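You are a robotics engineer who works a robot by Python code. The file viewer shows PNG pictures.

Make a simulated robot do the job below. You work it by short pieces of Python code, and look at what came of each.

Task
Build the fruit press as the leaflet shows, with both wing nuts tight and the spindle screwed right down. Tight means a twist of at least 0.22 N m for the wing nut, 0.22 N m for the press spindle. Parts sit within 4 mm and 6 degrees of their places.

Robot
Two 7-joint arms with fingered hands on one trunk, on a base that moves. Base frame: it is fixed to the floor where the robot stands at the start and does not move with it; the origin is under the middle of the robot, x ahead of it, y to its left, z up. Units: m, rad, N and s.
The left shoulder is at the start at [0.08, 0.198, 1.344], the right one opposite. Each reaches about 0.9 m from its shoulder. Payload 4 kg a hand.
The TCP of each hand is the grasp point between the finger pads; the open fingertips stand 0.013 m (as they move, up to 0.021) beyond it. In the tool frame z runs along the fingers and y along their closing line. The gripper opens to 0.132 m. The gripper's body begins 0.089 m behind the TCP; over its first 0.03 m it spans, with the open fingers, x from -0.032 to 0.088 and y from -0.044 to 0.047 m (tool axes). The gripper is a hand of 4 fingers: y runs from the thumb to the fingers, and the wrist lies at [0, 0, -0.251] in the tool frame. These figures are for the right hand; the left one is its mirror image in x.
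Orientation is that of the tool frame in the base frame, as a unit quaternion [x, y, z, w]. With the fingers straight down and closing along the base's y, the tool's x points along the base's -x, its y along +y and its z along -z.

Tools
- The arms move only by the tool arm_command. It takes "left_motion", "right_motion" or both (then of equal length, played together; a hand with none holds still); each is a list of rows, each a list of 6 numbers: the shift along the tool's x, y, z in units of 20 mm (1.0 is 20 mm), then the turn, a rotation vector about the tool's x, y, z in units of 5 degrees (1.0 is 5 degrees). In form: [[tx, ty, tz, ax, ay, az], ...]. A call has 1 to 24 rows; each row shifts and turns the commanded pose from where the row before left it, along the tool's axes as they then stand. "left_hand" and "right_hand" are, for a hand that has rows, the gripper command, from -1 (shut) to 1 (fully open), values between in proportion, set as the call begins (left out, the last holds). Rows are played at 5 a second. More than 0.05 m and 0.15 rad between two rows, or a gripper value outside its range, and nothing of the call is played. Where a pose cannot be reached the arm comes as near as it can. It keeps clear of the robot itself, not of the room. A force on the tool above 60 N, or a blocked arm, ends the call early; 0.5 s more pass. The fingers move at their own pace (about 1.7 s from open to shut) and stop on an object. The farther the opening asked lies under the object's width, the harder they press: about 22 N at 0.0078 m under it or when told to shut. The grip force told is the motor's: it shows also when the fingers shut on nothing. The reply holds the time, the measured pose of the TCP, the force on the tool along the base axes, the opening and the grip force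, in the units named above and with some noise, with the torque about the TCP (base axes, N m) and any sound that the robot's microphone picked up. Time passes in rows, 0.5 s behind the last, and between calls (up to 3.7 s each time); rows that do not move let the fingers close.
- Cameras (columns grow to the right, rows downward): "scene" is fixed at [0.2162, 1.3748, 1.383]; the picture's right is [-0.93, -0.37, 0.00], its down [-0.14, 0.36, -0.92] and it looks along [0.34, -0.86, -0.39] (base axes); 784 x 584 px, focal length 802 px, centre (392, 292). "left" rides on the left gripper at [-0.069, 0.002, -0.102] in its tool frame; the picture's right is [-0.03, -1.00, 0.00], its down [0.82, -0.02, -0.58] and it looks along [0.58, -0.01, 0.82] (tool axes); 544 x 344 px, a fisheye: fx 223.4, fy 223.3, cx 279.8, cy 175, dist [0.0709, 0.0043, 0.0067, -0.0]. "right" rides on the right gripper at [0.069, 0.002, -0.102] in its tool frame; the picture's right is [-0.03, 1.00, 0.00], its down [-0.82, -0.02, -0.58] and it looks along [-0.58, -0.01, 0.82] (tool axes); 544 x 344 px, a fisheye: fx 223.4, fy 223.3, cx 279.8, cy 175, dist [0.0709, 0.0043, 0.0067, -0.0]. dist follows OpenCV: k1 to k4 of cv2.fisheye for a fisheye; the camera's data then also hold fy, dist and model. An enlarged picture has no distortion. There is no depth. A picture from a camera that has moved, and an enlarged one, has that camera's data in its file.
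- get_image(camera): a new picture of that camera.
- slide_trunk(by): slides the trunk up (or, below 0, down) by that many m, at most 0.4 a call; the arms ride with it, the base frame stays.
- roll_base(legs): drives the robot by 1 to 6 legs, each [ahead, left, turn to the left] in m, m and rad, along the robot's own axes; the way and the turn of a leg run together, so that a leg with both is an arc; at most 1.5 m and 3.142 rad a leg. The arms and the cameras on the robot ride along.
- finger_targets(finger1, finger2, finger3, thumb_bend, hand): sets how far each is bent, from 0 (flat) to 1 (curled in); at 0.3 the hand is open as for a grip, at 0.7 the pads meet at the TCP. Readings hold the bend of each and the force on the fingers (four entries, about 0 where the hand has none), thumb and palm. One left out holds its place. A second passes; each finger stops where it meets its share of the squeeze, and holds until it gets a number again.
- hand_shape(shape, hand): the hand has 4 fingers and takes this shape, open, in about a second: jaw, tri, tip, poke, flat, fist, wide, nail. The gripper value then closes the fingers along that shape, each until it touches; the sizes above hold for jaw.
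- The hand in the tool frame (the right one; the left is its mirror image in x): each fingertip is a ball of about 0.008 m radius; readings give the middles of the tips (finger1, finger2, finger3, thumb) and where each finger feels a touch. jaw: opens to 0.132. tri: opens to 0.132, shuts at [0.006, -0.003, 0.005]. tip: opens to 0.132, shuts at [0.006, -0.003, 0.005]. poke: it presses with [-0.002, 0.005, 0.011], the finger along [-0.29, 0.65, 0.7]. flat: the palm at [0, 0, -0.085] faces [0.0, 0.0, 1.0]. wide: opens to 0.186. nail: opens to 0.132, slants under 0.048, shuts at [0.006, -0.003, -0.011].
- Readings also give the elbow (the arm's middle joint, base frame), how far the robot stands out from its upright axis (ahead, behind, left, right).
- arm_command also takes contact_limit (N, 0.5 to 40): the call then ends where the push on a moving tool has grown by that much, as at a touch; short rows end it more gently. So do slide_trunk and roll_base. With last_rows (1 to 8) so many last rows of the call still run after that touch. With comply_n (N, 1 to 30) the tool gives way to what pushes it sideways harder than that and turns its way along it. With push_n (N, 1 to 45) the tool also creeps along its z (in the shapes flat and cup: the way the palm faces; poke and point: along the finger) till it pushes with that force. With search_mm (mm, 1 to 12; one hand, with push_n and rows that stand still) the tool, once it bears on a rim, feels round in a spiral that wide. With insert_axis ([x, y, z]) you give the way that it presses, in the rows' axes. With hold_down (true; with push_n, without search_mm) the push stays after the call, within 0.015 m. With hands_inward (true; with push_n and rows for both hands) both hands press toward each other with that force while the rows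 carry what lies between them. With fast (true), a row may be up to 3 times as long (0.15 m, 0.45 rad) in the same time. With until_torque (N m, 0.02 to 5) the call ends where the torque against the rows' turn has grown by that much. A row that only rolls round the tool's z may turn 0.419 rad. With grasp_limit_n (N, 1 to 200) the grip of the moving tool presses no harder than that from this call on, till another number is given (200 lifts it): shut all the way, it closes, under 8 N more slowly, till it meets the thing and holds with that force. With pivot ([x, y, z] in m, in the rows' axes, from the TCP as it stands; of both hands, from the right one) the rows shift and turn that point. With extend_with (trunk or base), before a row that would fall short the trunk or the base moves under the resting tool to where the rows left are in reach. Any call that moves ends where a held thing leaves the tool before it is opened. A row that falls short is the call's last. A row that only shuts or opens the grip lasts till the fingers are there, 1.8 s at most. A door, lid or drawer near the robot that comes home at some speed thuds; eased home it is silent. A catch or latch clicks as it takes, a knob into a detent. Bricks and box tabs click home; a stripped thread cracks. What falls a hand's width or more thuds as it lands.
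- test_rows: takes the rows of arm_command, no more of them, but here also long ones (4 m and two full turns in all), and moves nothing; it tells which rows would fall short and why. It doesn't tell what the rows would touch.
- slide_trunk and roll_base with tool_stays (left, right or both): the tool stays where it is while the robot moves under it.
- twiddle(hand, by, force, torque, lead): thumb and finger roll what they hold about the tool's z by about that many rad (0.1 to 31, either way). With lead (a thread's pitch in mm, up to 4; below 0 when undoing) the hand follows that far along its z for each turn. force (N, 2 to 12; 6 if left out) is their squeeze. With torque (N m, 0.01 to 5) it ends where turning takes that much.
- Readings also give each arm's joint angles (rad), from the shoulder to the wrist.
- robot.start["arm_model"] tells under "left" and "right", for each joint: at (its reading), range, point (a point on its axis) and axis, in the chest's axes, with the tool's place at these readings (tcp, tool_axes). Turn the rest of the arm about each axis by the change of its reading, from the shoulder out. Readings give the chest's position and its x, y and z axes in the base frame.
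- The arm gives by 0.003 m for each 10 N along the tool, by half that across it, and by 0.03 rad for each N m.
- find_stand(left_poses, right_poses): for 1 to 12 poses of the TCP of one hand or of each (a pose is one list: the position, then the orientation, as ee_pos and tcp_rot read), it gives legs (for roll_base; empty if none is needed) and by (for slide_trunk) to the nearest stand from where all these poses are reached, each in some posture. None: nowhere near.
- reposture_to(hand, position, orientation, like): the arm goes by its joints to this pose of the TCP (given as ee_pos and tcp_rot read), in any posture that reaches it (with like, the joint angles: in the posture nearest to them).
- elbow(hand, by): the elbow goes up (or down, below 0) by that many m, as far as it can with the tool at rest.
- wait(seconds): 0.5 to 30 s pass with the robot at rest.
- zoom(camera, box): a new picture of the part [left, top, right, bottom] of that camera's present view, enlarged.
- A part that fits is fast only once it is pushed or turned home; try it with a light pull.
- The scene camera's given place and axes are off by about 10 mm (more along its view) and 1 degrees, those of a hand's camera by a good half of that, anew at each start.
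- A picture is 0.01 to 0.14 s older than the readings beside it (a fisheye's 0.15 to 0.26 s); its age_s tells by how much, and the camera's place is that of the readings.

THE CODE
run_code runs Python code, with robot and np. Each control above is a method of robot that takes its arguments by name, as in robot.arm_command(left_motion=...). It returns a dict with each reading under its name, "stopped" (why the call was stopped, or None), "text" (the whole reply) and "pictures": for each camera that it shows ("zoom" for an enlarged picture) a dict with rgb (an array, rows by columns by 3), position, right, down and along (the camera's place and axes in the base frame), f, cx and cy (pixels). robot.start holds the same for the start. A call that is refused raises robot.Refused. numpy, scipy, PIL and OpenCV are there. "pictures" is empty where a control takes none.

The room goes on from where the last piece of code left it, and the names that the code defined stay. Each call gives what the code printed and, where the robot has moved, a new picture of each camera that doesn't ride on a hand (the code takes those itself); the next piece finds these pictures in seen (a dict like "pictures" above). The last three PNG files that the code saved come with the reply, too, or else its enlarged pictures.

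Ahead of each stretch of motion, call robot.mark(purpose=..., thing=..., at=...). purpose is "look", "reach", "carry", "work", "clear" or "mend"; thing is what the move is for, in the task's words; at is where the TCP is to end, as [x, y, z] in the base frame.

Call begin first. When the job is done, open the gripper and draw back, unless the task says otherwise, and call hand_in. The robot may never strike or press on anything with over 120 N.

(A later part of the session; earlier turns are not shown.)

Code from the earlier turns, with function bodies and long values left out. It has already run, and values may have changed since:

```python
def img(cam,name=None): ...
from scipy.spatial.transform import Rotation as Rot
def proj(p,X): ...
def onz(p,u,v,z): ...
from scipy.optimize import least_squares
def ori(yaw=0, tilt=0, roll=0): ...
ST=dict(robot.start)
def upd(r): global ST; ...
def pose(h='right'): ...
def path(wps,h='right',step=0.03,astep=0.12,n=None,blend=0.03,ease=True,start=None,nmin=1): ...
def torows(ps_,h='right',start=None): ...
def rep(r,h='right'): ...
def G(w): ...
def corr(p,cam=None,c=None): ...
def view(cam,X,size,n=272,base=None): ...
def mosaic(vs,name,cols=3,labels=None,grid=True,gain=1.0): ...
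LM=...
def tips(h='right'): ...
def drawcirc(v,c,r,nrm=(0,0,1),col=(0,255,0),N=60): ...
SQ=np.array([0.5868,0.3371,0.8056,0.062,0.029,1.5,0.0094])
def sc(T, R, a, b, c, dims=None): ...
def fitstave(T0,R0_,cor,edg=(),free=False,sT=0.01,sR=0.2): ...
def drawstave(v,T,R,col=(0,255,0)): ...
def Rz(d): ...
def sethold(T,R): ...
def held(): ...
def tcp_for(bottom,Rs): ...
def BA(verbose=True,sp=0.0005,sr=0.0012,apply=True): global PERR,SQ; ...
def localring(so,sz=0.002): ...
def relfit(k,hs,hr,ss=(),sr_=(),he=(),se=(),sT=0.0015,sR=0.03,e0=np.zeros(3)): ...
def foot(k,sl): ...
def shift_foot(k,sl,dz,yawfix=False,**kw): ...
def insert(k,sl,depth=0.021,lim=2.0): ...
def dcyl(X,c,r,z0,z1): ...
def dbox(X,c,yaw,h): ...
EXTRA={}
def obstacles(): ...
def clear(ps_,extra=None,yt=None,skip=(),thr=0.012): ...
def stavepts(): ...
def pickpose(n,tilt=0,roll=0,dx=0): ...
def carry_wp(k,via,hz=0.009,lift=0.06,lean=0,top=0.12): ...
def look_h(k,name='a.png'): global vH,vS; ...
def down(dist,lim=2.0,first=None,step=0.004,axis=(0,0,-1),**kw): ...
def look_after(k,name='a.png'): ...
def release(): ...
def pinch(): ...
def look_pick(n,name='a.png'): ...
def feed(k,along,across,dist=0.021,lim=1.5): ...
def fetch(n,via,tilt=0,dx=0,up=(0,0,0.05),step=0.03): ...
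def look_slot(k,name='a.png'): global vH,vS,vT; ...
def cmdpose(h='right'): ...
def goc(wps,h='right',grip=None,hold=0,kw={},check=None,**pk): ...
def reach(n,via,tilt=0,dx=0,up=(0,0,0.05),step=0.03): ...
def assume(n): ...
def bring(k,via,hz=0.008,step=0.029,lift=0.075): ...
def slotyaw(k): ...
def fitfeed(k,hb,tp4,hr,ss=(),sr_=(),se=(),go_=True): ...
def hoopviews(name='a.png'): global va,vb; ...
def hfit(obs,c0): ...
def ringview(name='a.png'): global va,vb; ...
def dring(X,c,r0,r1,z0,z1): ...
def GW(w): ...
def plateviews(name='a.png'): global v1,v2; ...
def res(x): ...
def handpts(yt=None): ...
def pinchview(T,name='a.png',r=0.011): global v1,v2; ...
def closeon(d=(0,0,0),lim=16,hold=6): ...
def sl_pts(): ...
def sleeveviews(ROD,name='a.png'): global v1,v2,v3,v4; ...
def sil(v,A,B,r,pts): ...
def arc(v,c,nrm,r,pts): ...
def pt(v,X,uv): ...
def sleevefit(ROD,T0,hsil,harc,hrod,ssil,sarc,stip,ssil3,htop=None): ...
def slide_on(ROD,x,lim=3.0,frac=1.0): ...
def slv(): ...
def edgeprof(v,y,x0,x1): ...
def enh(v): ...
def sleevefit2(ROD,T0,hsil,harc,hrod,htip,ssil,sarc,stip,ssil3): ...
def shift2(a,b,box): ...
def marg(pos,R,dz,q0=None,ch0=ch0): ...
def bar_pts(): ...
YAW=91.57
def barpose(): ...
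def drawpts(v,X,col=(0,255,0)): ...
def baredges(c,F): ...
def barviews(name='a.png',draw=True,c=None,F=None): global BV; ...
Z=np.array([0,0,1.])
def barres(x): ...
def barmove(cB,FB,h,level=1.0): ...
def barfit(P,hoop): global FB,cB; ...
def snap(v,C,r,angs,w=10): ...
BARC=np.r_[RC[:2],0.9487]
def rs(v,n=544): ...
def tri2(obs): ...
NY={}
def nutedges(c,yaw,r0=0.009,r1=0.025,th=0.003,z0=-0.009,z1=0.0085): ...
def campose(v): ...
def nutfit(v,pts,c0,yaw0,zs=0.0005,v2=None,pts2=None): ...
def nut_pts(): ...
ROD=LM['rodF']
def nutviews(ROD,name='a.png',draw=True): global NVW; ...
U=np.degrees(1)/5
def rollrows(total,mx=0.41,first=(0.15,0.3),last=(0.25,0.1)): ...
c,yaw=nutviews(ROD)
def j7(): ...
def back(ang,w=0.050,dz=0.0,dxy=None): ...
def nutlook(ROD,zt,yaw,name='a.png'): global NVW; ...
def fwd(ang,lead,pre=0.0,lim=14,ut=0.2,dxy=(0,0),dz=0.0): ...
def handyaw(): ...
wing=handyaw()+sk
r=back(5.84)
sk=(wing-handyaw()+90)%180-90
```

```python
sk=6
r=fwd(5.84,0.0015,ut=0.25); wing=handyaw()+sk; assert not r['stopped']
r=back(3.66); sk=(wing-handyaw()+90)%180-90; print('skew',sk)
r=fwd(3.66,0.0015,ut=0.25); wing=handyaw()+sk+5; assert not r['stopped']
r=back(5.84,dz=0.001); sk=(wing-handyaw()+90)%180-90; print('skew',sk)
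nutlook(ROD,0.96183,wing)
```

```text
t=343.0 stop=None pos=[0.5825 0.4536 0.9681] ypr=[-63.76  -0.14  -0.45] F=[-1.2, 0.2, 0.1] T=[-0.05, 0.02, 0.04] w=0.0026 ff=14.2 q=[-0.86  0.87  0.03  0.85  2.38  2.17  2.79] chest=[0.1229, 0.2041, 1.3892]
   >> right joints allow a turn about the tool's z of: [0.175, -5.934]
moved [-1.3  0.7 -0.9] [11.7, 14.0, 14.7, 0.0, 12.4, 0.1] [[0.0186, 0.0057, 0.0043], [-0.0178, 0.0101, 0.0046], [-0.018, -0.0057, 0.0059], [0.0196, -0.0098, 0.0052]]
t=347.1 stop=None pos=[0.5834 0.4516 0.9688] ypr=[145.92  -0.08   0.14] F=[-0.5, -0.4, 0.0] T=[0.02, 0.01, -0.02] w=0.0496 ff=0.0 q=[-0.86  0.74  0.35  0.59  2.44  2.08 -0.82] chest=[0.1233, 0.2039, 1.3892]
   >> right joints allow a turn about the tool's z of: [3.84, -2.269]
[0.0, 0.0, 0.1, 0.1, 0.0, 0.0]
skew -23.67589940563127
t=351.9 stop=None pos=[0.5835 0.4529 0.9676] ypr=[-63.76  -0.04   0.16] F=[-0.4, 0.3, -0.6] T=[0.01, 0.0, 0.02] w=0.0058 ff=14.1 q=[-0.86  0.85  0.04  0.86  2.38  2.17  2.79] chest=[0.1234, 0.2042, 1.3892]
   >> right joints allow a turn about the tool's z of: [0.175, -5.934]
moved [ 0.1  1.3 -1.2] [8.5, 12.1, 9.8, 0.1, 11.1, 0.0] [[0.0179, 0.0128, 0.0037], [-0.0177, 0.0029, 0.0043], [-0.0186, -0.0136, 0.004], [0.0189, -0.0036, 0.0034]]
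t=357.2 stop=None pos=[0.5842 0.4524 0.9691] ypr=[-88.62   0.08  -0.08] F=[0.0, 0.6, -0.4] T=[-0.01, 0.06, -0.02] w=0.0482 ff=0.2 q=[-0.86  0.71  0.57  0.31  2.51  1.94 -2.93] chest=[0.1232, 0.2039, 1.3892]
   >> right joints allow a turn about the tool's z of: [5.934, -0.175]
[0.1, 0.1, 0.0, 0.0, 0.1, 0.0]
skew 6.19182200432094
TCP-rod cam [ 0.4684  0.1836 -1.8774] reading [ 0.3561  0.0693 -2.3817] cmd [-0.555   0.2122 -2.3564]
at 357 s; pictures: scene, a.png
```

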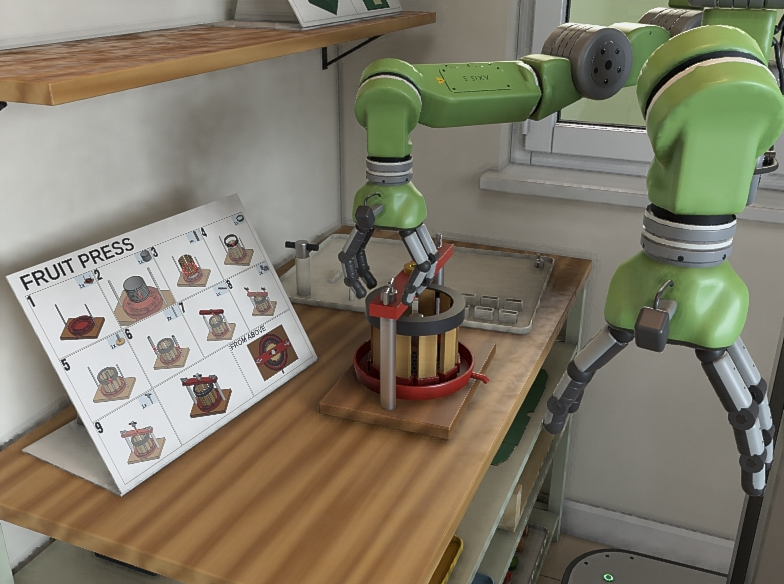

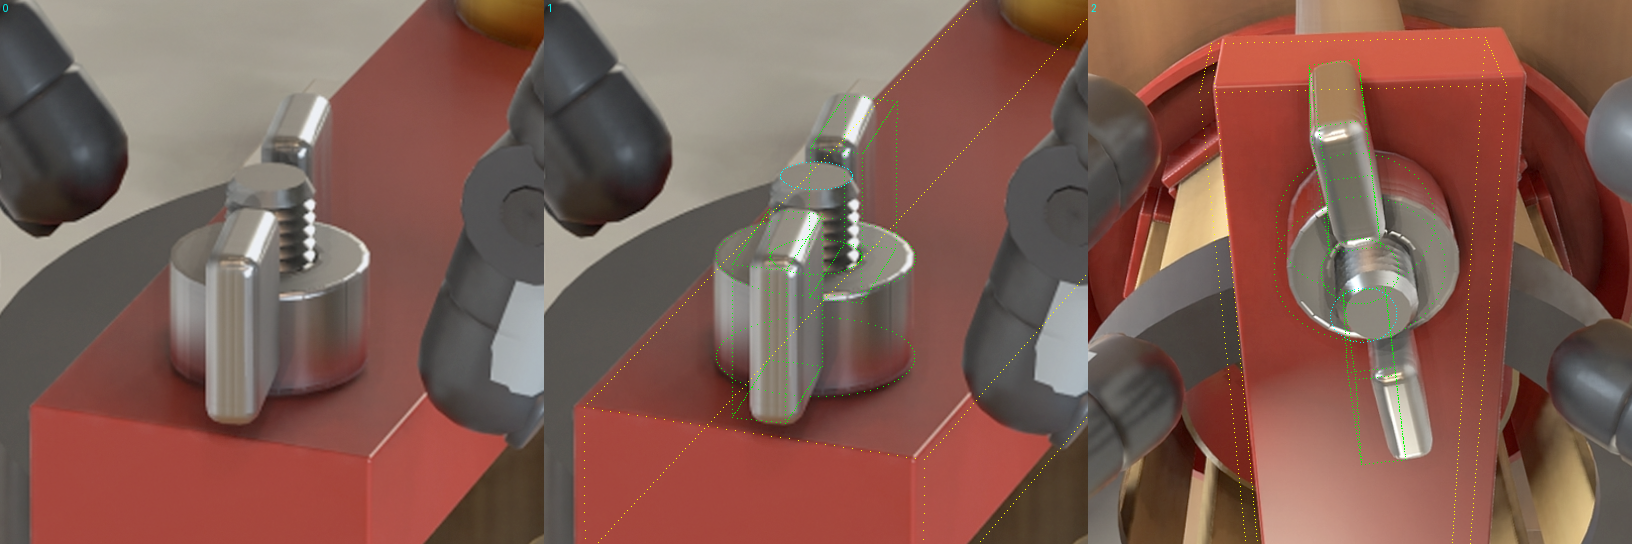

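```python
def home(quick,slow,n,ut=0.30,lim=16,dz=0.0005):
    p,R=pose(); y0=handyaw()
    rows=[[0]*6,[0,0,dz/0.02,0,0,0.13*U]]+rollrows(quick-0.13,first=(0.3,),last=(0.27,))+[[0,0,0,0,0,slow/n*U]]*n
    t=robot.test_rows(right_motion=rows)['text']; assert 'every row' in t,t
    r=upd(robot.arm_command(right_motion=rows,right_hand=-1,grasp_limit_n=lim,until_torque=ut)); rep(r); print('turned',np.radians((y0-handyaw())%360),(pose()[0]-p)*1000,r['right_finger forces'],r['right_fingertips']); return r
r=home(3.1,2.72,14)
nutlook(ROD,0.9607,handyaw()+10)
```

```text
t=363.0 stop=stopped in row 19 (right hand): the torque grew by the amount asked; the commanded pose is now the measured one pos=[0.5835 0.451  0.9668] ypr=[4.36 0.11 0.  ] F=[1.3, -1.1, 0.1] T=[0.03, -0.05, 0.04] w=0.0052 ff=15.8 q=[-0.86  0.82  0.11  0.81  2.39  2.15  1.61] chest=[0.1235, 0.2037, 1.3892]
   >> right joints allow a turn about the tool's z of: [1.396, -4.712] | stopped in row 19 (right hand): the torque grew by the amount asked; the commanded pose is now the measured one
turned 4.6603756018968 [-0.7 -1.4 -2.3] [12.3, 15.8, 17.0, 0.1, 13.0, 0.1] [[0.0176, 0.0048, 0.0037], [-0.0184, 0.012, 0.0052], [-0.0172, -0.0022, 0.0052], [0.0181, -0.0115, 0.0057]]
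TCP-rod cam [ 0.5046 -1.4911 -4.0196] reading [-0.3439 -1.3307 -4.6817] cmd [-0.7624 -0.3592 -4.2829]
at 363 s; pictures: scene, a.png
```

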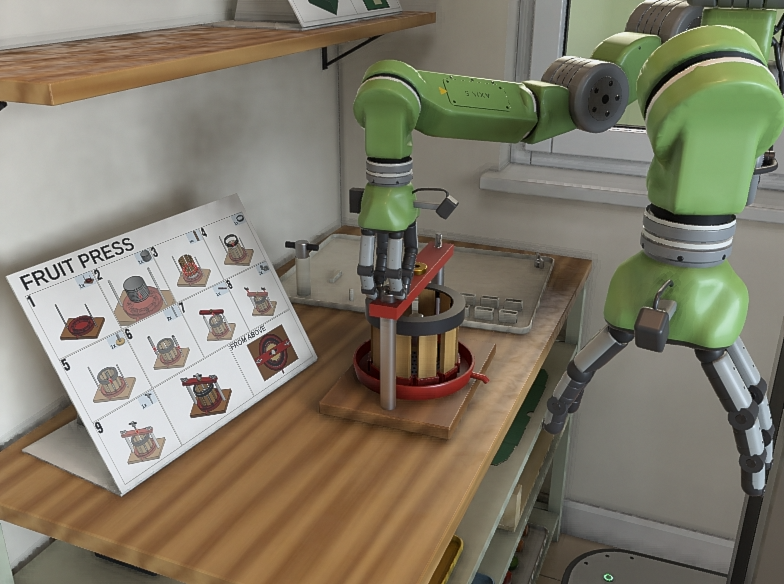

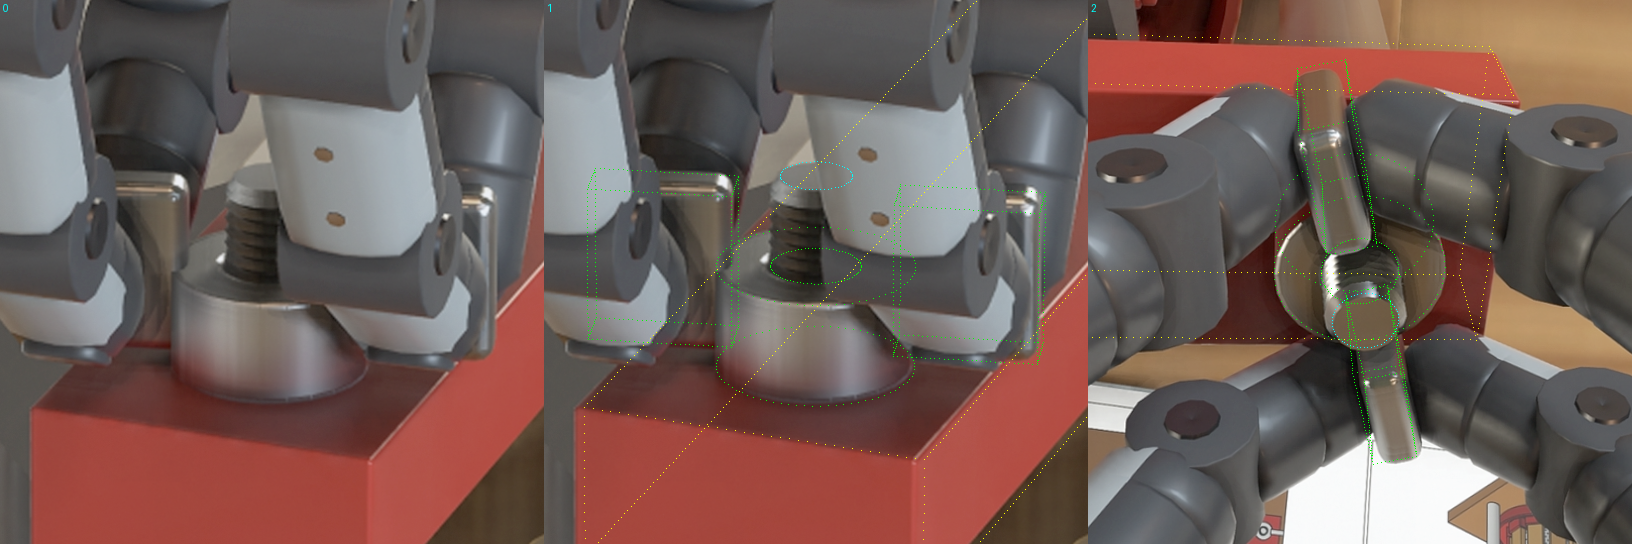

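```python
vb=list(NVW); y0=handyaw()
r=upd(robot.arm_command(right_motion=[[0,0,0,0,0,0.025*U]]*3+[[0]*6]*2,until_torque=0.45)); rep(r); print(y0-handyaw(),r['right_finger forces'],r['right_fingertips'])
nutlook(ROD,0.9607,y0+12)
```

```text
t=365.3 stop=None pos=[0.5836 0.4509 0.9668] ypr=[0.8  0.23 0.  ] F=[-2.7, -0.3, 1.1] T=[0.05, 0.05, 0.43] w=0.0058 ff=16.0 q=[-0.86  0.83  0.1   0.8   2.4   2.15  1.67] chest=[0.1225, 0.2027, 1.3905]
   >> right joints allow a turn about the tool's z of: [1.222, -4.887]
3.5546109825271253 [10.5, 20.2, 13.6, 0.1, 16.9, 0.0] [[0.0183, 0.0032, 0.0044], [-0.0176, 0.0141, 0.0043], [-0.0176, -0.0021, 0.0043], [0.0181, -0.0115, 0.0051]]
TCP-rod cam [ 0.4688 -1.6674 -3.157 ] reading [-0.2439 -1.4307 -4.6817] cmd [-0.5446 -0.262  -4.458 ]
at 365 s; pictures: scene, a.png
```

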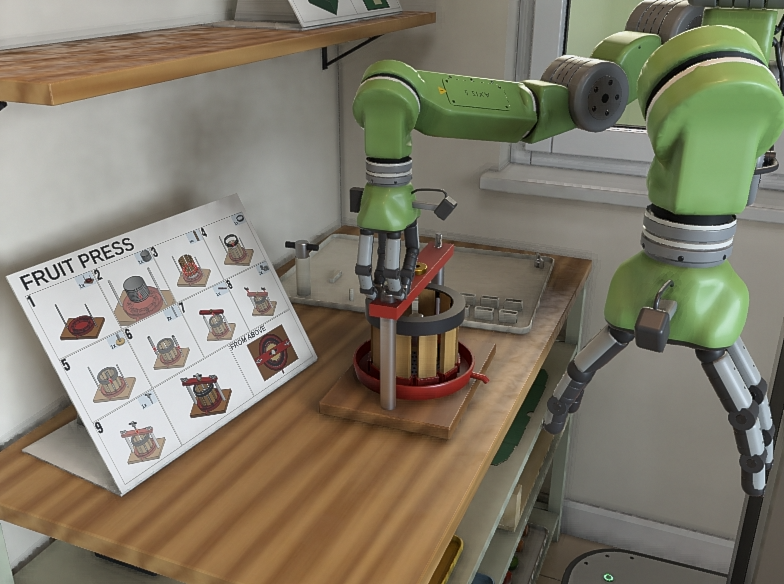

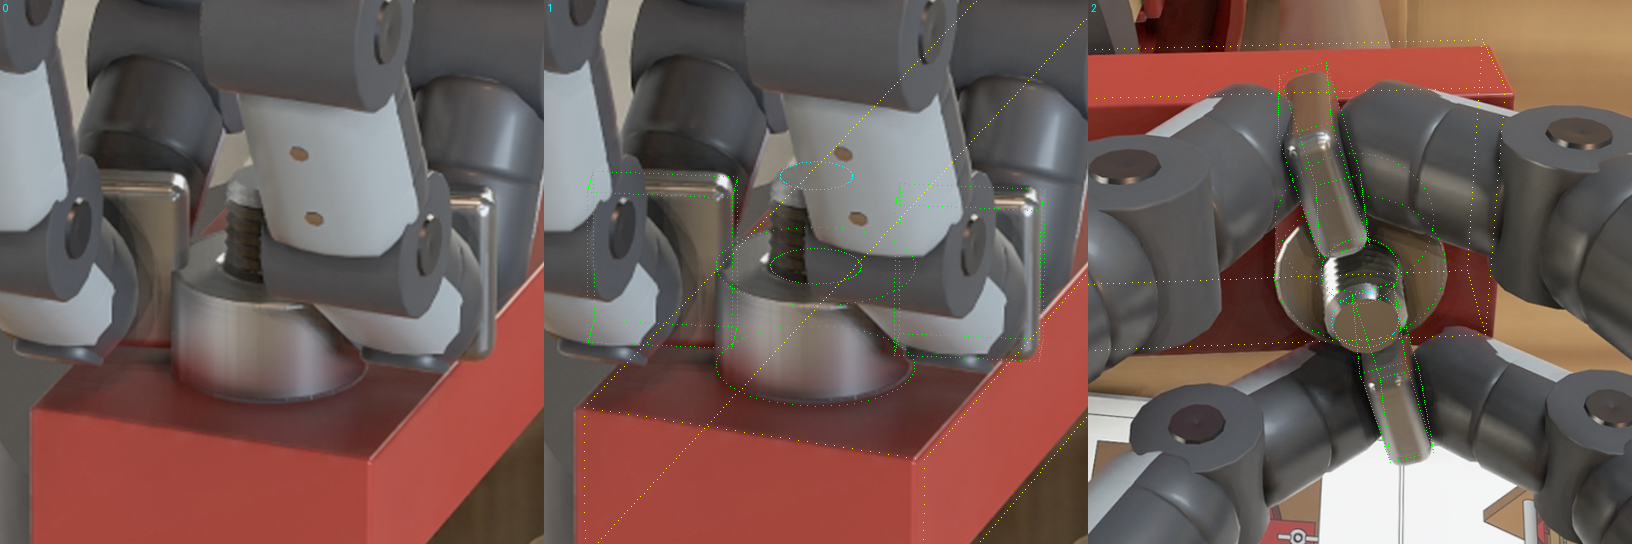

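```python
NUTF_YAW=y0+12
EXTRA['nutF']=lambda X:dcyl(X,LM['rodF'],0.026,0.949,0.972)
pc,Rc=cmdpose()
robot.mark(purpose='clear',thing='first wing nut',at=[0.584,0.43,1.02])
ps_=[(pc,Rc)]+[(pc+[0,0,z],Rc) for z in (0.006,0.022,0.04)]
r=upd(robot.arm_command(right_motion=torows(ps_,start=(pc,Rc)),right_hand=GW(0.030))); rep(r)
N1=np.array([0.5090,-0.2343,0.7753]); Y1=NY['1']-180; Rn1=ori(Y1,0); PN1=N1+[0,0,0.0035+0.005]
robot.mark(purpose='reach',thing='second wing nut',at=[float(v) for v in PN1])
r=goc([(np.array([0.58,0.40,1.025]),ori(-5,0)),(np.array([0.55,0.13,1.02]),ori(-35,0)),(PN1+[0,0.035,0.09],Rn1),(PN1+[0,0.002,0.028],Rn1)],grip=GW(0.013),step=0.043,check=dict(min=4))
ph=img('right','h.png'); ps=img('scene')
vs=[view('right',N1,0.09,n=544,base=ph),view('scene',N1+[0,0,0.012],0.09,n=544,base=ps),view('scene',N1+[0,-0.03,0.12],0.25,n=544,base=ps)]
mosaic([drawpts(v,nutedges(N1,Y1,z1=0.009)) for v in vs],'a.png',cols=3,gain=1.3,grid=False); print(tips())
```

```text
t=367.5 stop=None pos=[0.5837 0.4505 1.0049] ypr=[ 0.11  0.11 -0.11] F=[-1.3, -0.3, -0.2] T=[-0.03, 0.0, -0.01] w=0.03 ff=0.1 q=[-0.86  0.81  0.19  0.83  2.29  2.31  1.58] chest=[0.123, 0.2027, 1.3905]
   >> right joints allow a turn about the tool's z of: [1.396, -4.712]
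20 rows; close to: {}
t=372.5 stop=None pos=[ 0.5079 -0.2336  0.8136] ypr=[-66.17   0.     0.  ] F=[0.2, 0.1, -0.3] T=[0.03, -0.04, 0.02] w=0.0119 ff=0.0 q=[ 0.67 -0.08  0.42  1.3   2.47  2.02  1.39] chest=[0.1213, 0.2009, 1.3895]
   >> right joints allow a turn about the tool's z of: [1.571, -4.538]
   target [ 0.509  -0.2323  0.8118]
[[ 0.5137 -0.2116  0.8088]
 [ 0.5281 -0.2441  0.808 ]
 [ 0.5026 -0.2566  0.8082]
 [ 0.4881 -0.2227  0.8082]]
at 373 s; pictures: scene, h.png, a.png
```

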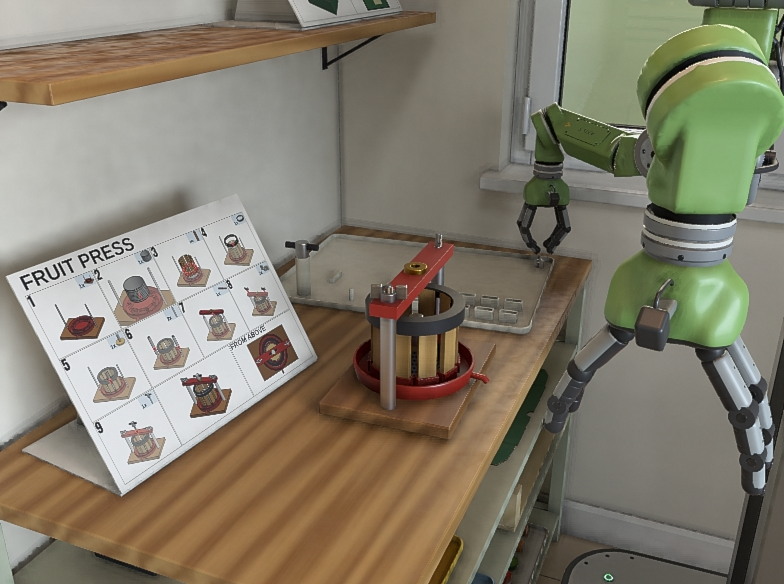

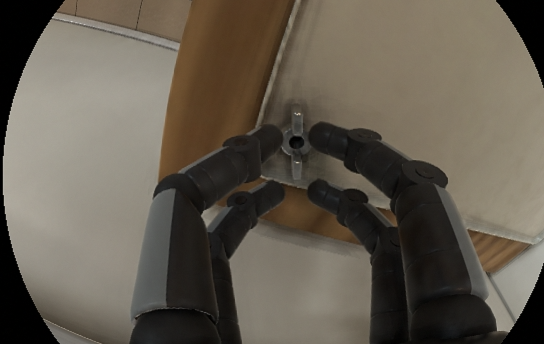

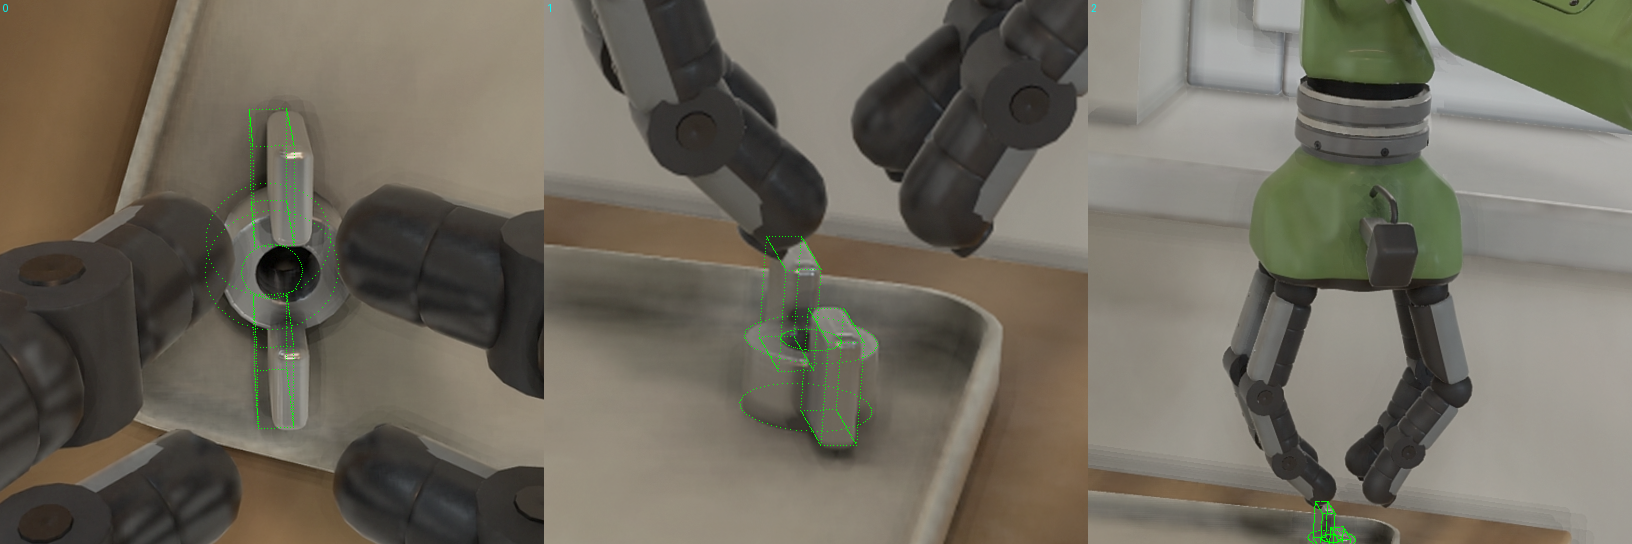

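```python
c,yw=nutfit(vs[0],[(293,198),(290,392),(287,272)],N1,Y1)
p,R=pose(); pcam=campose(vs[0]); print(p,pcam,cmdpose()[0]); off=R.T@(c-pcam); print('tool offsets',off)
for uv in ((176,20),(140,130),(122,190),(300,462)):
    X=onz(corr(vs[0]),*uv,0.773); print(uv,'rim top in nut-centred tool axes',(R.T@(X-c)*1000).round(1))
```

```text
nut [ 0.5115 -0.2335  0.7757] -67.00060149051073 [-0.2  0.5 -0.2 -1.8  0.4  1.1  0.8]
[ 0.5079 -0.2336  0.8136] [ 0.5078 -0.2337  0.8149] [ 0.509  -0.2316  0.8113]
tool offsets [-0.0012  0.0034  0.0392]
(176, 20) rim top in nut-centred tool axes [ 41.1 -16.2   2.7]
(140, 130) rim top in nut-centred tool axes [ 24.4 -22.7   2.7]
(122, 190) rim top in nut-centred tool axes [ 14.5 -26.3   2.7]
(300, 462) rim top in nut-centred tool axes [-41.3   2.4   2.7]
at 373 s; pictures: scene
```

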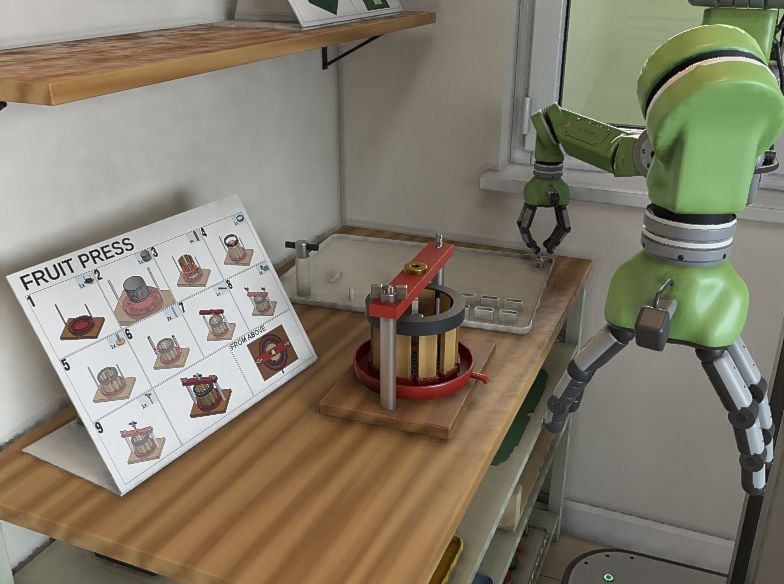

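```python
p,R=pose(); Rn=ori(-66.8,0); dl=R@[off[0]+0.0002,off[1]+0.0002,0]
ps_=[(p+dl*f+[0,0,-z],Rn) for f,z in ((0.7,0.006),(1,0.013),(1,0.020),(1,0.026),(1,0.0305))]
r=upd(robot.arm_command(right_motion=torows(ps_),contact_limit=4)); rep(r); print(r['right_finger forces'])
ph=img('right'); v=view('right',N1,0.08,n=544,base=ph); ps=img('scene'); v2=view('scene',N1+[0,0,0.004],0.08,n=544,base=ps)
mosaic([drawpts(v,nutedges(campose(v)+pose()[1]@[0,0,0.0083],handyaw(),z1=0.009)),v2],'a.png',cols=2,gain=1.5,grid=False)
```

```text
t=374.3 stop=None pos=[ 0.5123 -0.2327  0.7813] ypr=[-66.59   0.     0.  ] F=[-0.2, -0.2, -0.8] T=[-0.02, -0.03, 0.02] w=0.0119 ff=0.1 q=[ 0.66 -0.02  0.34  1.23  2.54  1.88  1.48] chest=[0.1214, 0.2008, 1.3895]
   >> right joints allow a turn about the tool's z of: [1.396, -4.538]
[0.2, 0.0, 0.1, 0.1, 0.1, 0.0]
at 374 s; pictures: scene, a.png
```

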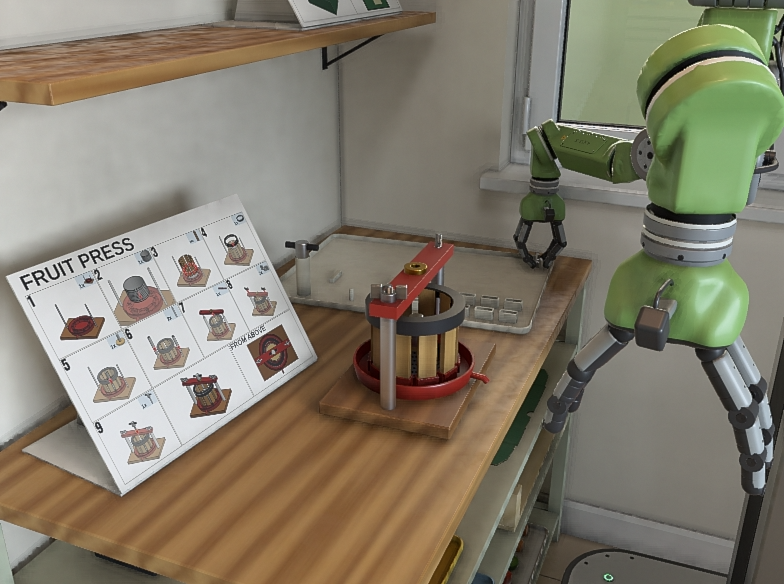

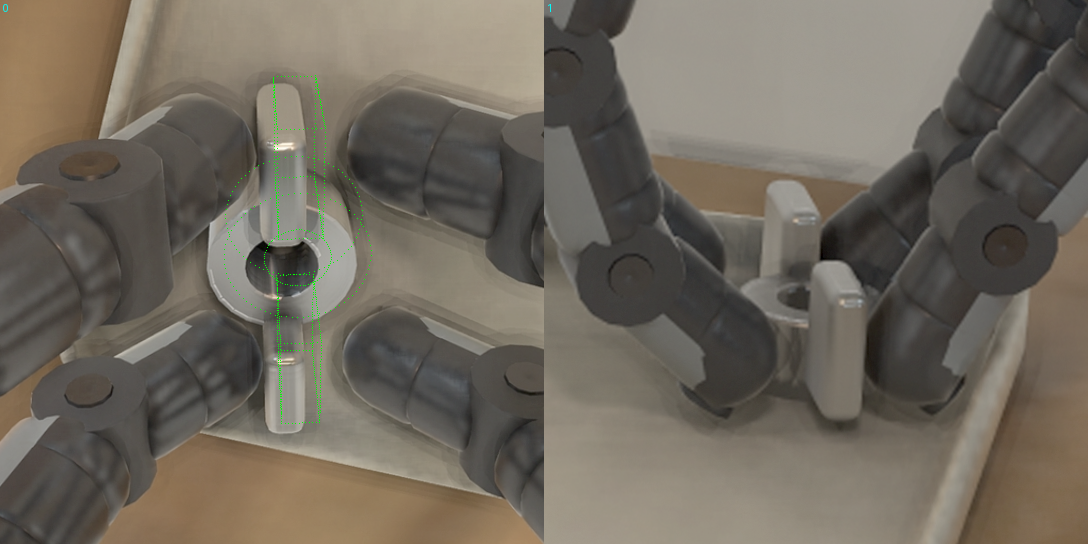

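```python
p,R=pose()
r=closeon(d=R@[0,-0.0014,-0.0006],lim=16,hold=3)
ph=img('right'); v=view('right',campose(dict(ph,cam='right'))+pose()[1]@[0,0,0.0075],0.06,n=544,base=ph); ps=img('scene'); v2=view('scene',N1+[0,0,0.004],0.08,n=544,base=ps)
mosaic([drawpts(v,nutedges(campose(v)+pose()[1]@[0,0,0.0075],handyaw(),z1=0.009)),v2],'a.png',cols=2,gain=1.5,grid=False)
```

```text
t=375.4 stop=None pos=[ 0.5106 -0.2324  0.7817] ypr=[-66.59   0.     0.  ] F=[-0.1, -0.3, 0.2] T=[0.01, 0.0, -0.03] w=0.001 ff=15.6 q=[ 0.66 -0.02  0.34  1.24  2.54  1.89  1.48] chest=[0.1215, 0.2008, 1.3895]
   >> right joints allow a turn about the tool's z of: [1.396, -4.538]
[[0.0181, 0.0092, 0.0052], [-0.0186, 0.0087, 0.0045], [-0.0185, -0.0069, 0.0053], [0.0176, -0.0069, 0.005]] [14.1, 13.2, 12.7, 0.0, 14.5, 0.1] [[0.0185, 0.0035, 0.0058], [-0.0174, 0.0031, 0.0031], [-0.018, -0.0018, 0.0046], [0.018, -0.0017, 0.0047]]
at 375 s; pictures: scene, a.png
```

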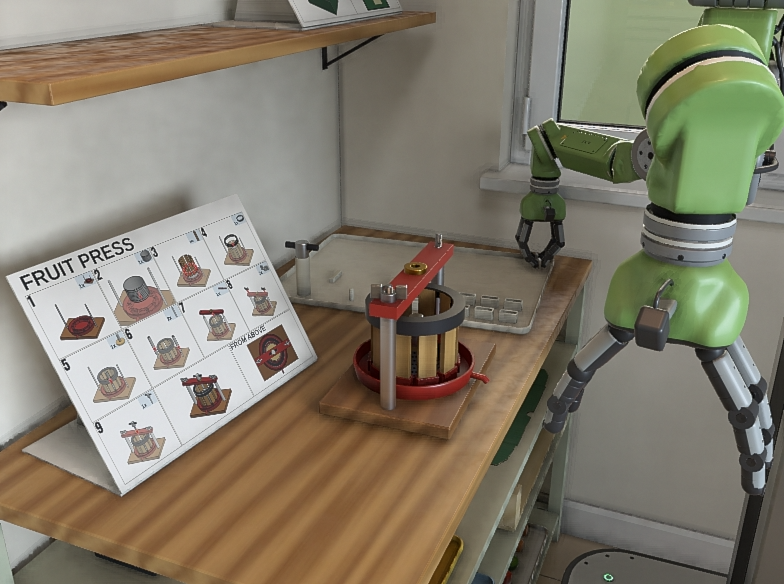

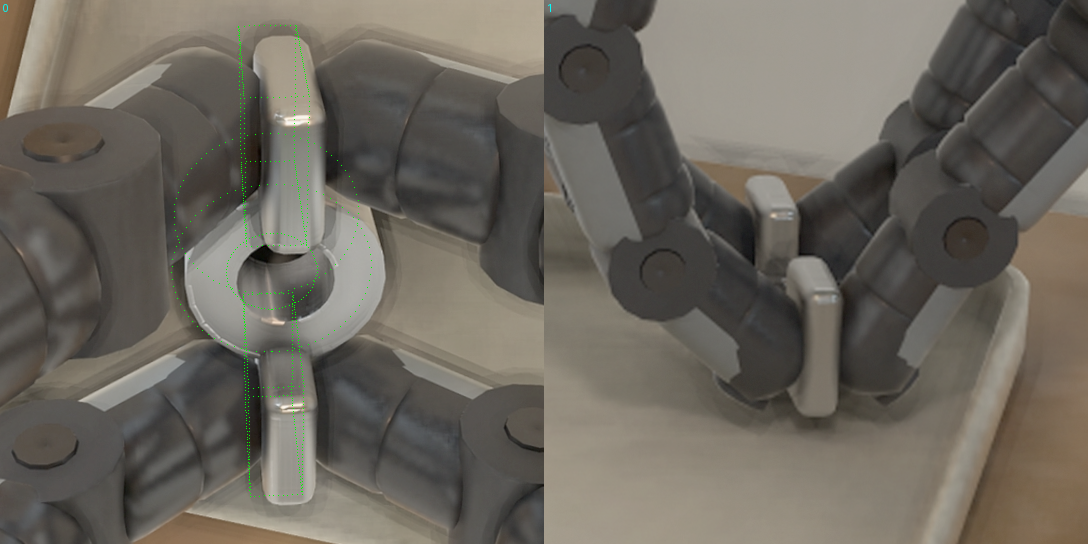

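```python
p,R=pose(); pcam=campose(v)
cN,ywN=nutfit(v,[(296,183),(290,449),(286,281)],np.r_[pcam[:2],pcam[2]-0.0065],handyaw(),zs=0.001)
NT=R.T@(cN-pcam); print('nut in tool',NT,pcam)
ROD=LM['rodN']; YH=222; Rh=ori(YH,0); Ph=ROD+[0,0,0.005+0.012]-Rh@NT
pc,Rc=cmdpose(); print(Ph,marg(Ph,Rh,0.047))
robot.mark(purpose='carry',thing='second wing nut',at=[float(v_) for v_ in Ph-[0,0,0.021]])
wps=[(pc+[0.002,0.005,0.025],Rc),(pc+[0.012,0.075,0.085],ori(-35,0)),(np.array([0.555,0.02,0.97]),ori(75,0)),(Ph+[-0.008,-0.05,0.04],ori(190,0)),(Ph+[0,0,0.03],Rh),(Ph,Rh)]
ps_=path(wps,start=(pc,Rc),step=0.035,astep=0.30); print(len(ps_)); clear(ps_,extra=nut_pts())
rows=torows(ps_,start=(pc,Rc)); print(np.abs(np.array(rows)).max(0)); print(robot.test_rows(right_motion=rows)['text'][:300])
```

```text
nut [ 0.5141 -0.232   0.7754] -67.08802001519224 [-0.3  0.1 -0.2  0.8  0.5 -0.8 -0.6]
nut in tool [-0.0009  0.0017  0.0071] [ 0.5122 -0.2319  0.7825]
[0.5896 0.2243 0.9957] (array([-0.51, -0.17,  1.39,  0.62,  2.28,  2.33, -2.65]), np.float64(0.0), np.float64(0.27), 3)
21
21 rows; close to: {'rodN': (3.6, 'row', 21, 'held'), 'table': (1.7, 'row', 1, 'held')}
[1.2239 1.3612 1.2514 0.     0.     3.3657]
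every row is in reach
right fingertips at the last pose, as now bent (base frame): [[0.609, 0.229, 0.991], [0.582, 0.205, 0.992], [0.571, 0.217, 0.991], [0.598, 0.241, 0.991]]
at 375 s; pictures: scene
```

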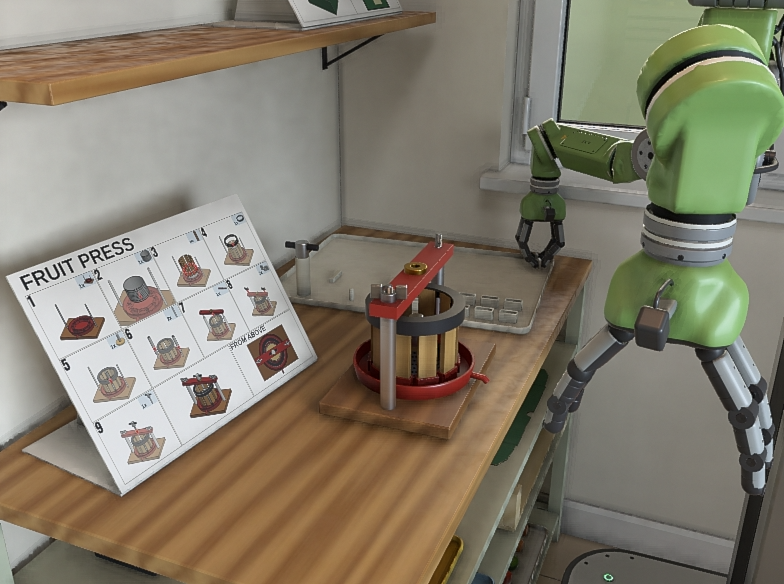

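```python
assert np.array(rows)[:,5].max()<1e-6
r=upd(robot.arm_command(right_motion=rows+[[0]*6],fast=True)); rep(r); print(r['right_finger forces'],r['right_fingertips'])
c,yaw=nutviews(ROD)
```

```text
t=380.0 stop=None pos=[0.592  0.2233 0.9938] ypr=[-137.91    0.      0.  ] F=[0.1, 0.4, -0.1] T=[0.01, 0.01, -0.01] w=0.001 ff=16.1 q=[-0.51 -0.16  1.36  0.64  2.29  2.32 -2.65] chest=[0.1221, 0.2014, 1.3937]
   >> right joints allow a turn about the tool's z of: [5.934, -0.349]
[15.1, 14.0, 13.8, 0.0, 15.3, 0.1] [[0.0181, 0.0092, 0.0052], [-0.0186, 0.0087, 0.0045], [-0.0181, -0.0065, 0.0051], [0.0176, -0.0069, 0.005]]
nut-rod (cam) [ 3.3232 -1.9429 16.113 ] (reading) [ 2.3671 -0.9752 15.113 ]
at 380 s; pictures: scene, a.png
```

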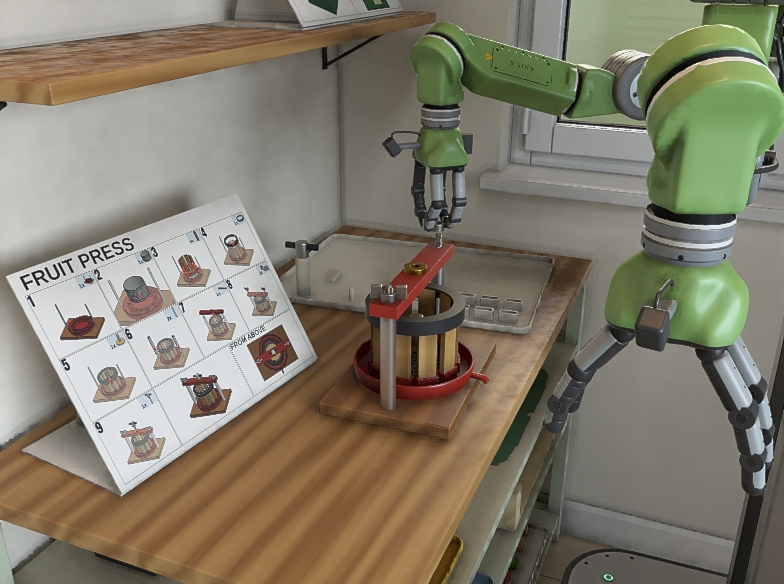

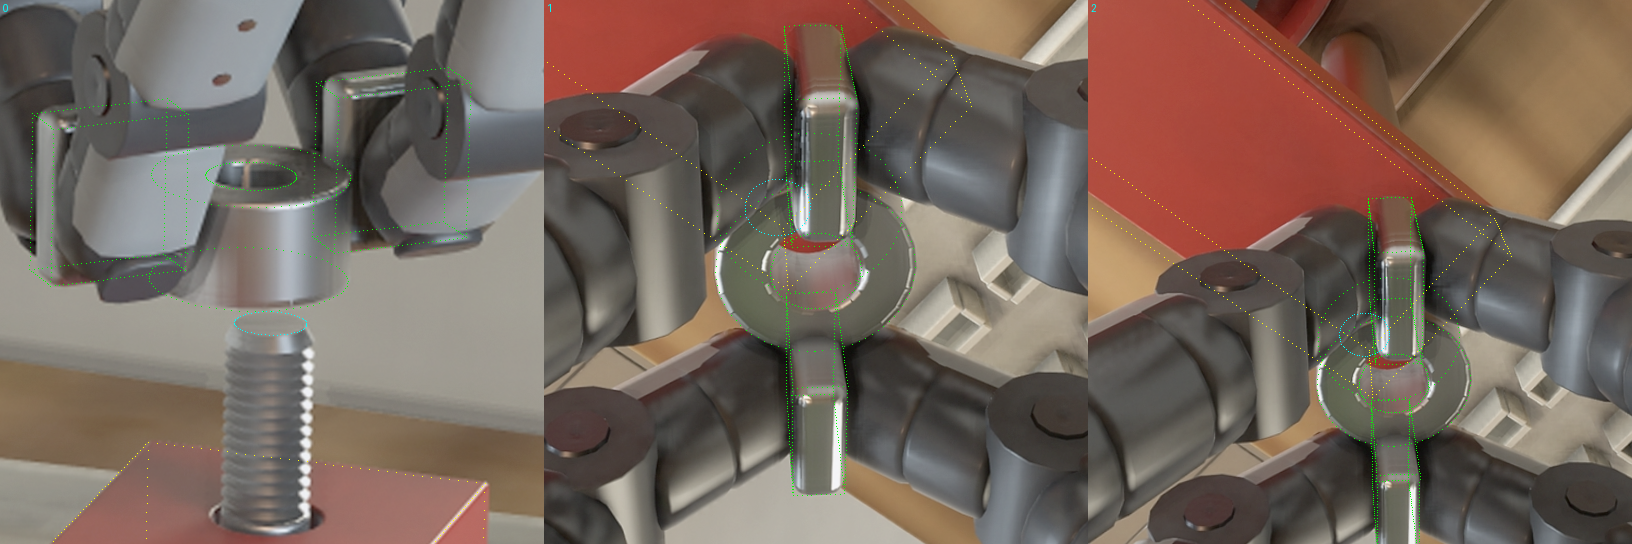

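```python
ph=img('right')
hv=view('right',np.r_[ROD[:2],0.9487]+[0.015,0.015,0],0.13,n=800,base=ph)
F=Rot.from_euler('z',YAW,degrees=True).as_matrix()
mosaic([hv,drawpts(hv,baredges(BARC,F),(255,255,0))],'a.png',cols=2,gain=1.2,grid=False)
```

```text
at 380 s; pictures: a.png
```

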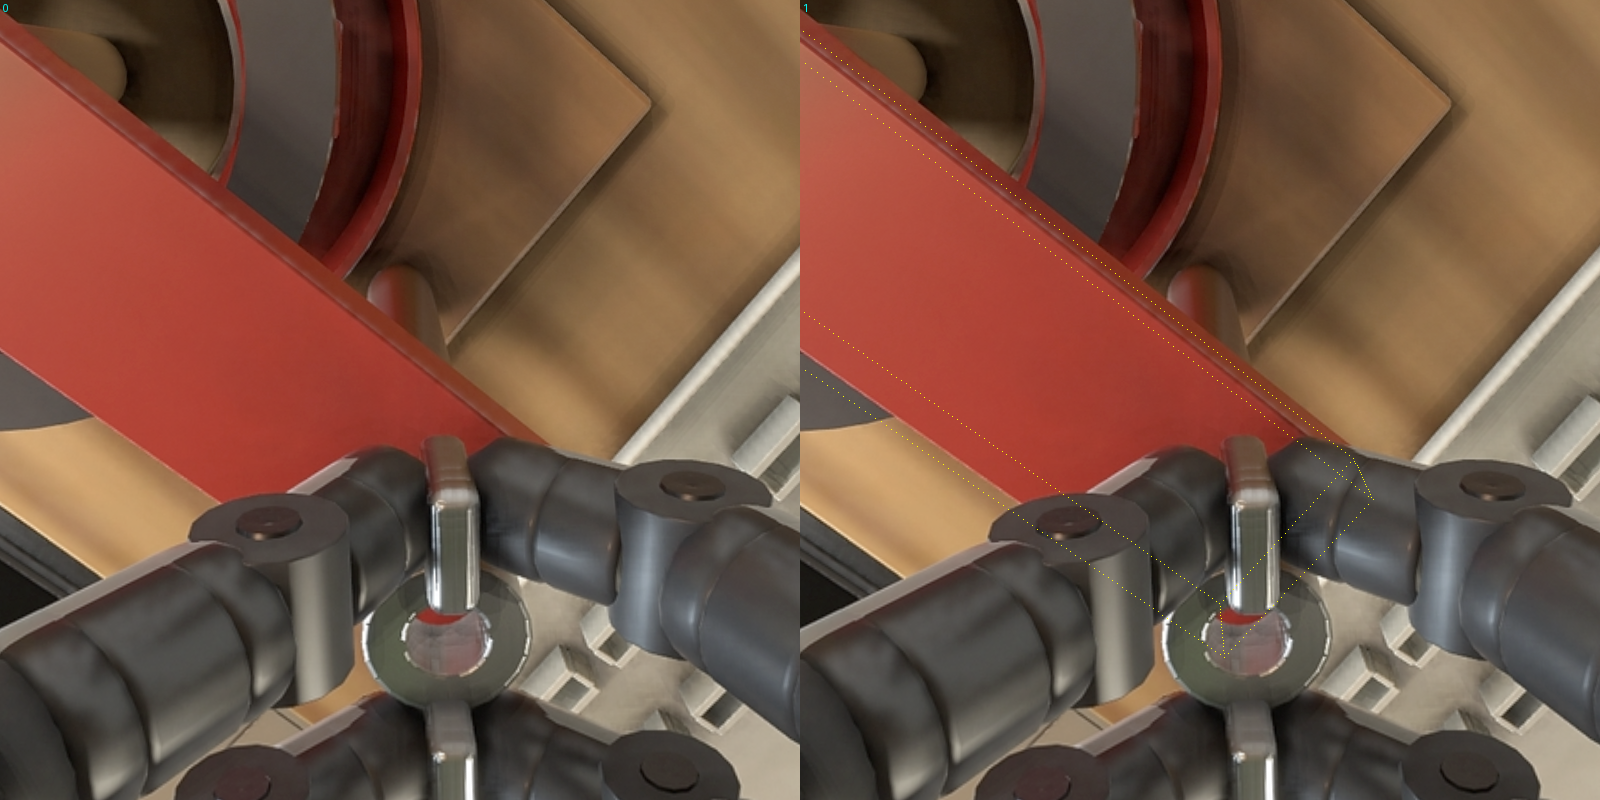

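```python
c,yaw=nutviews(ROD,'a.png',draw=False)
def lined(v,A,B,pts):
    v=corr(v); a,b=proj(v,np.array([A,B])); t=(b-a)/np.linalg.norm(b-a); n=np.array([-t[1],t[0]])
    return (np.array(pts)-a)@n*np.linalg.norm((A+B)/2-v['position'])/v['f']
H=np.r_[SQ[:2]+[-0.00057,0.0004],0.9008]
def res(x):
    e=x[:3]; Bc=BARC+[x[3],0,0]; B=lambda a,b,k:Bc+F@[a,b,k]-e
    return np.r_[lined(hv,B(-0.13,-0.0198,-0.018),B(0,-0.0198,-0.018),[(0,14),(301,243),(545,441)])/3e-4,lined(hv,B(-0.13,0.0198,0),B(0,0.0198,0),[(0,351),(94,416),(219,503)])/3e-4,
      pt(hv,LM['brdFR']-e,(653,104))/1e-3,arc(hv,H-e,Z,0.0756,[(334,5),(336,110),(321,190),(302,240),(5,430),(90,417)])/4e-4,
      pt(NVW[0],c+e,(252,175))/2e-4,e/0.002,(x[3]-0.0002)/0.0004]
s=least_squares(res,np.zeros(4),x_scale=1e-3); print((s.x*1000).round(2),s.fun.round(1)); print('nut-rod',(c+s.x[:3]-ROD)*1000)
```

```text
nut-rod (cam) [ 3.3232 -1.9429 16.113 ] (reading) [ 2.3671 -0.9752 15.113 ]
[-1.31  1.21  0.76  0.5 ] [-0.5  2.4 -0.9  0.  -0.1 -0.5 -2.1 -0.  -1.7 -0.3 -0.   0.2  3.1  3.1  3.7 -0.7 -0.7  0.6  0.4  0.7]
nut-rod [ 2.0139 -0.7323 16.8771]
at 380 s; pictures: a.png
```

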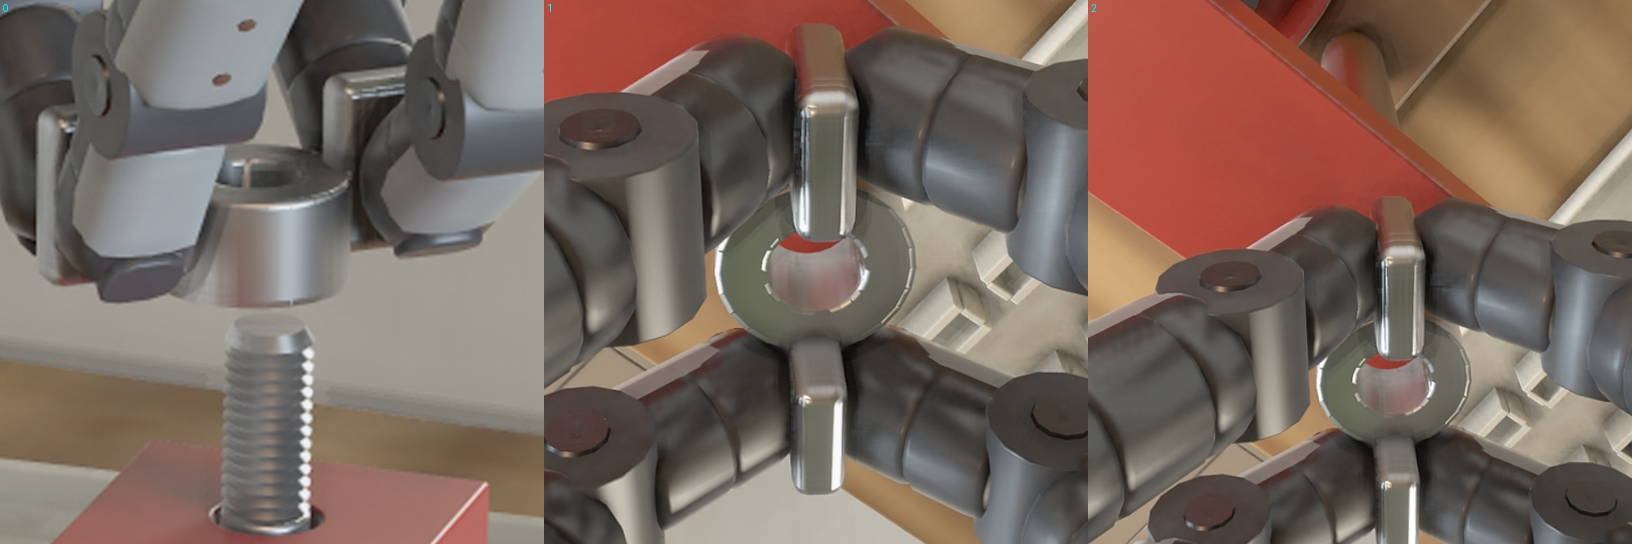

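```python
NV0=list(NVW); hv0=hv; c_prev=np.array([0.0023,-0.0001,0.0169])
p,R=pose()
r=upd(robot.arm_command(right_motion=torows([(p+np.array([-0.0013,0.0,-0.0028])*f,R) for f in (0.5,1)]))); rep(r); print((pose()[0]-p)*1000)
c,yaw=nutviews(ROD,'a.png',draw=False)
print('scene shift',shift2(NV0[0],NVW[0],(215,140,360,235)))
ph=img('right'); hv=view('right',np.r_[ROD[:2],0.9487]+[0.015,0.015,0],0.13,n=800,base=ph)
mosaic([rs(NVW[0],800),drawpts(hv,baredges(BARC,F),(255,255,0))],'a.png',cols=2,gain=1.2,grid=False)
```

```text
t=381.5 stop=None pos=[0.5881 0.2239 0.9922] ypr=[-138.06    0.11    0.04] F=[1.0, -0.3, 0.3] T=[0.03, -0.03, -0.04] w=0.001 ff=15.9 q=[-0.51 -0.18  1.36  0.65  2.29  2.32 -2.64] chest=[0.1222, 0.2019, 1.3937]
   >> right joints allow a turn about the tool's z of: [5.934, -0.349]
[-3.9  0.6 -1.6]
nut-rod (cam) [-0.0932  1.1699 13.6826] (reading) [-1.5244 -0.3714 13.5126]
scene shift (25, 24, 0.99)
at 382 s; pictures: scene, a.png
```

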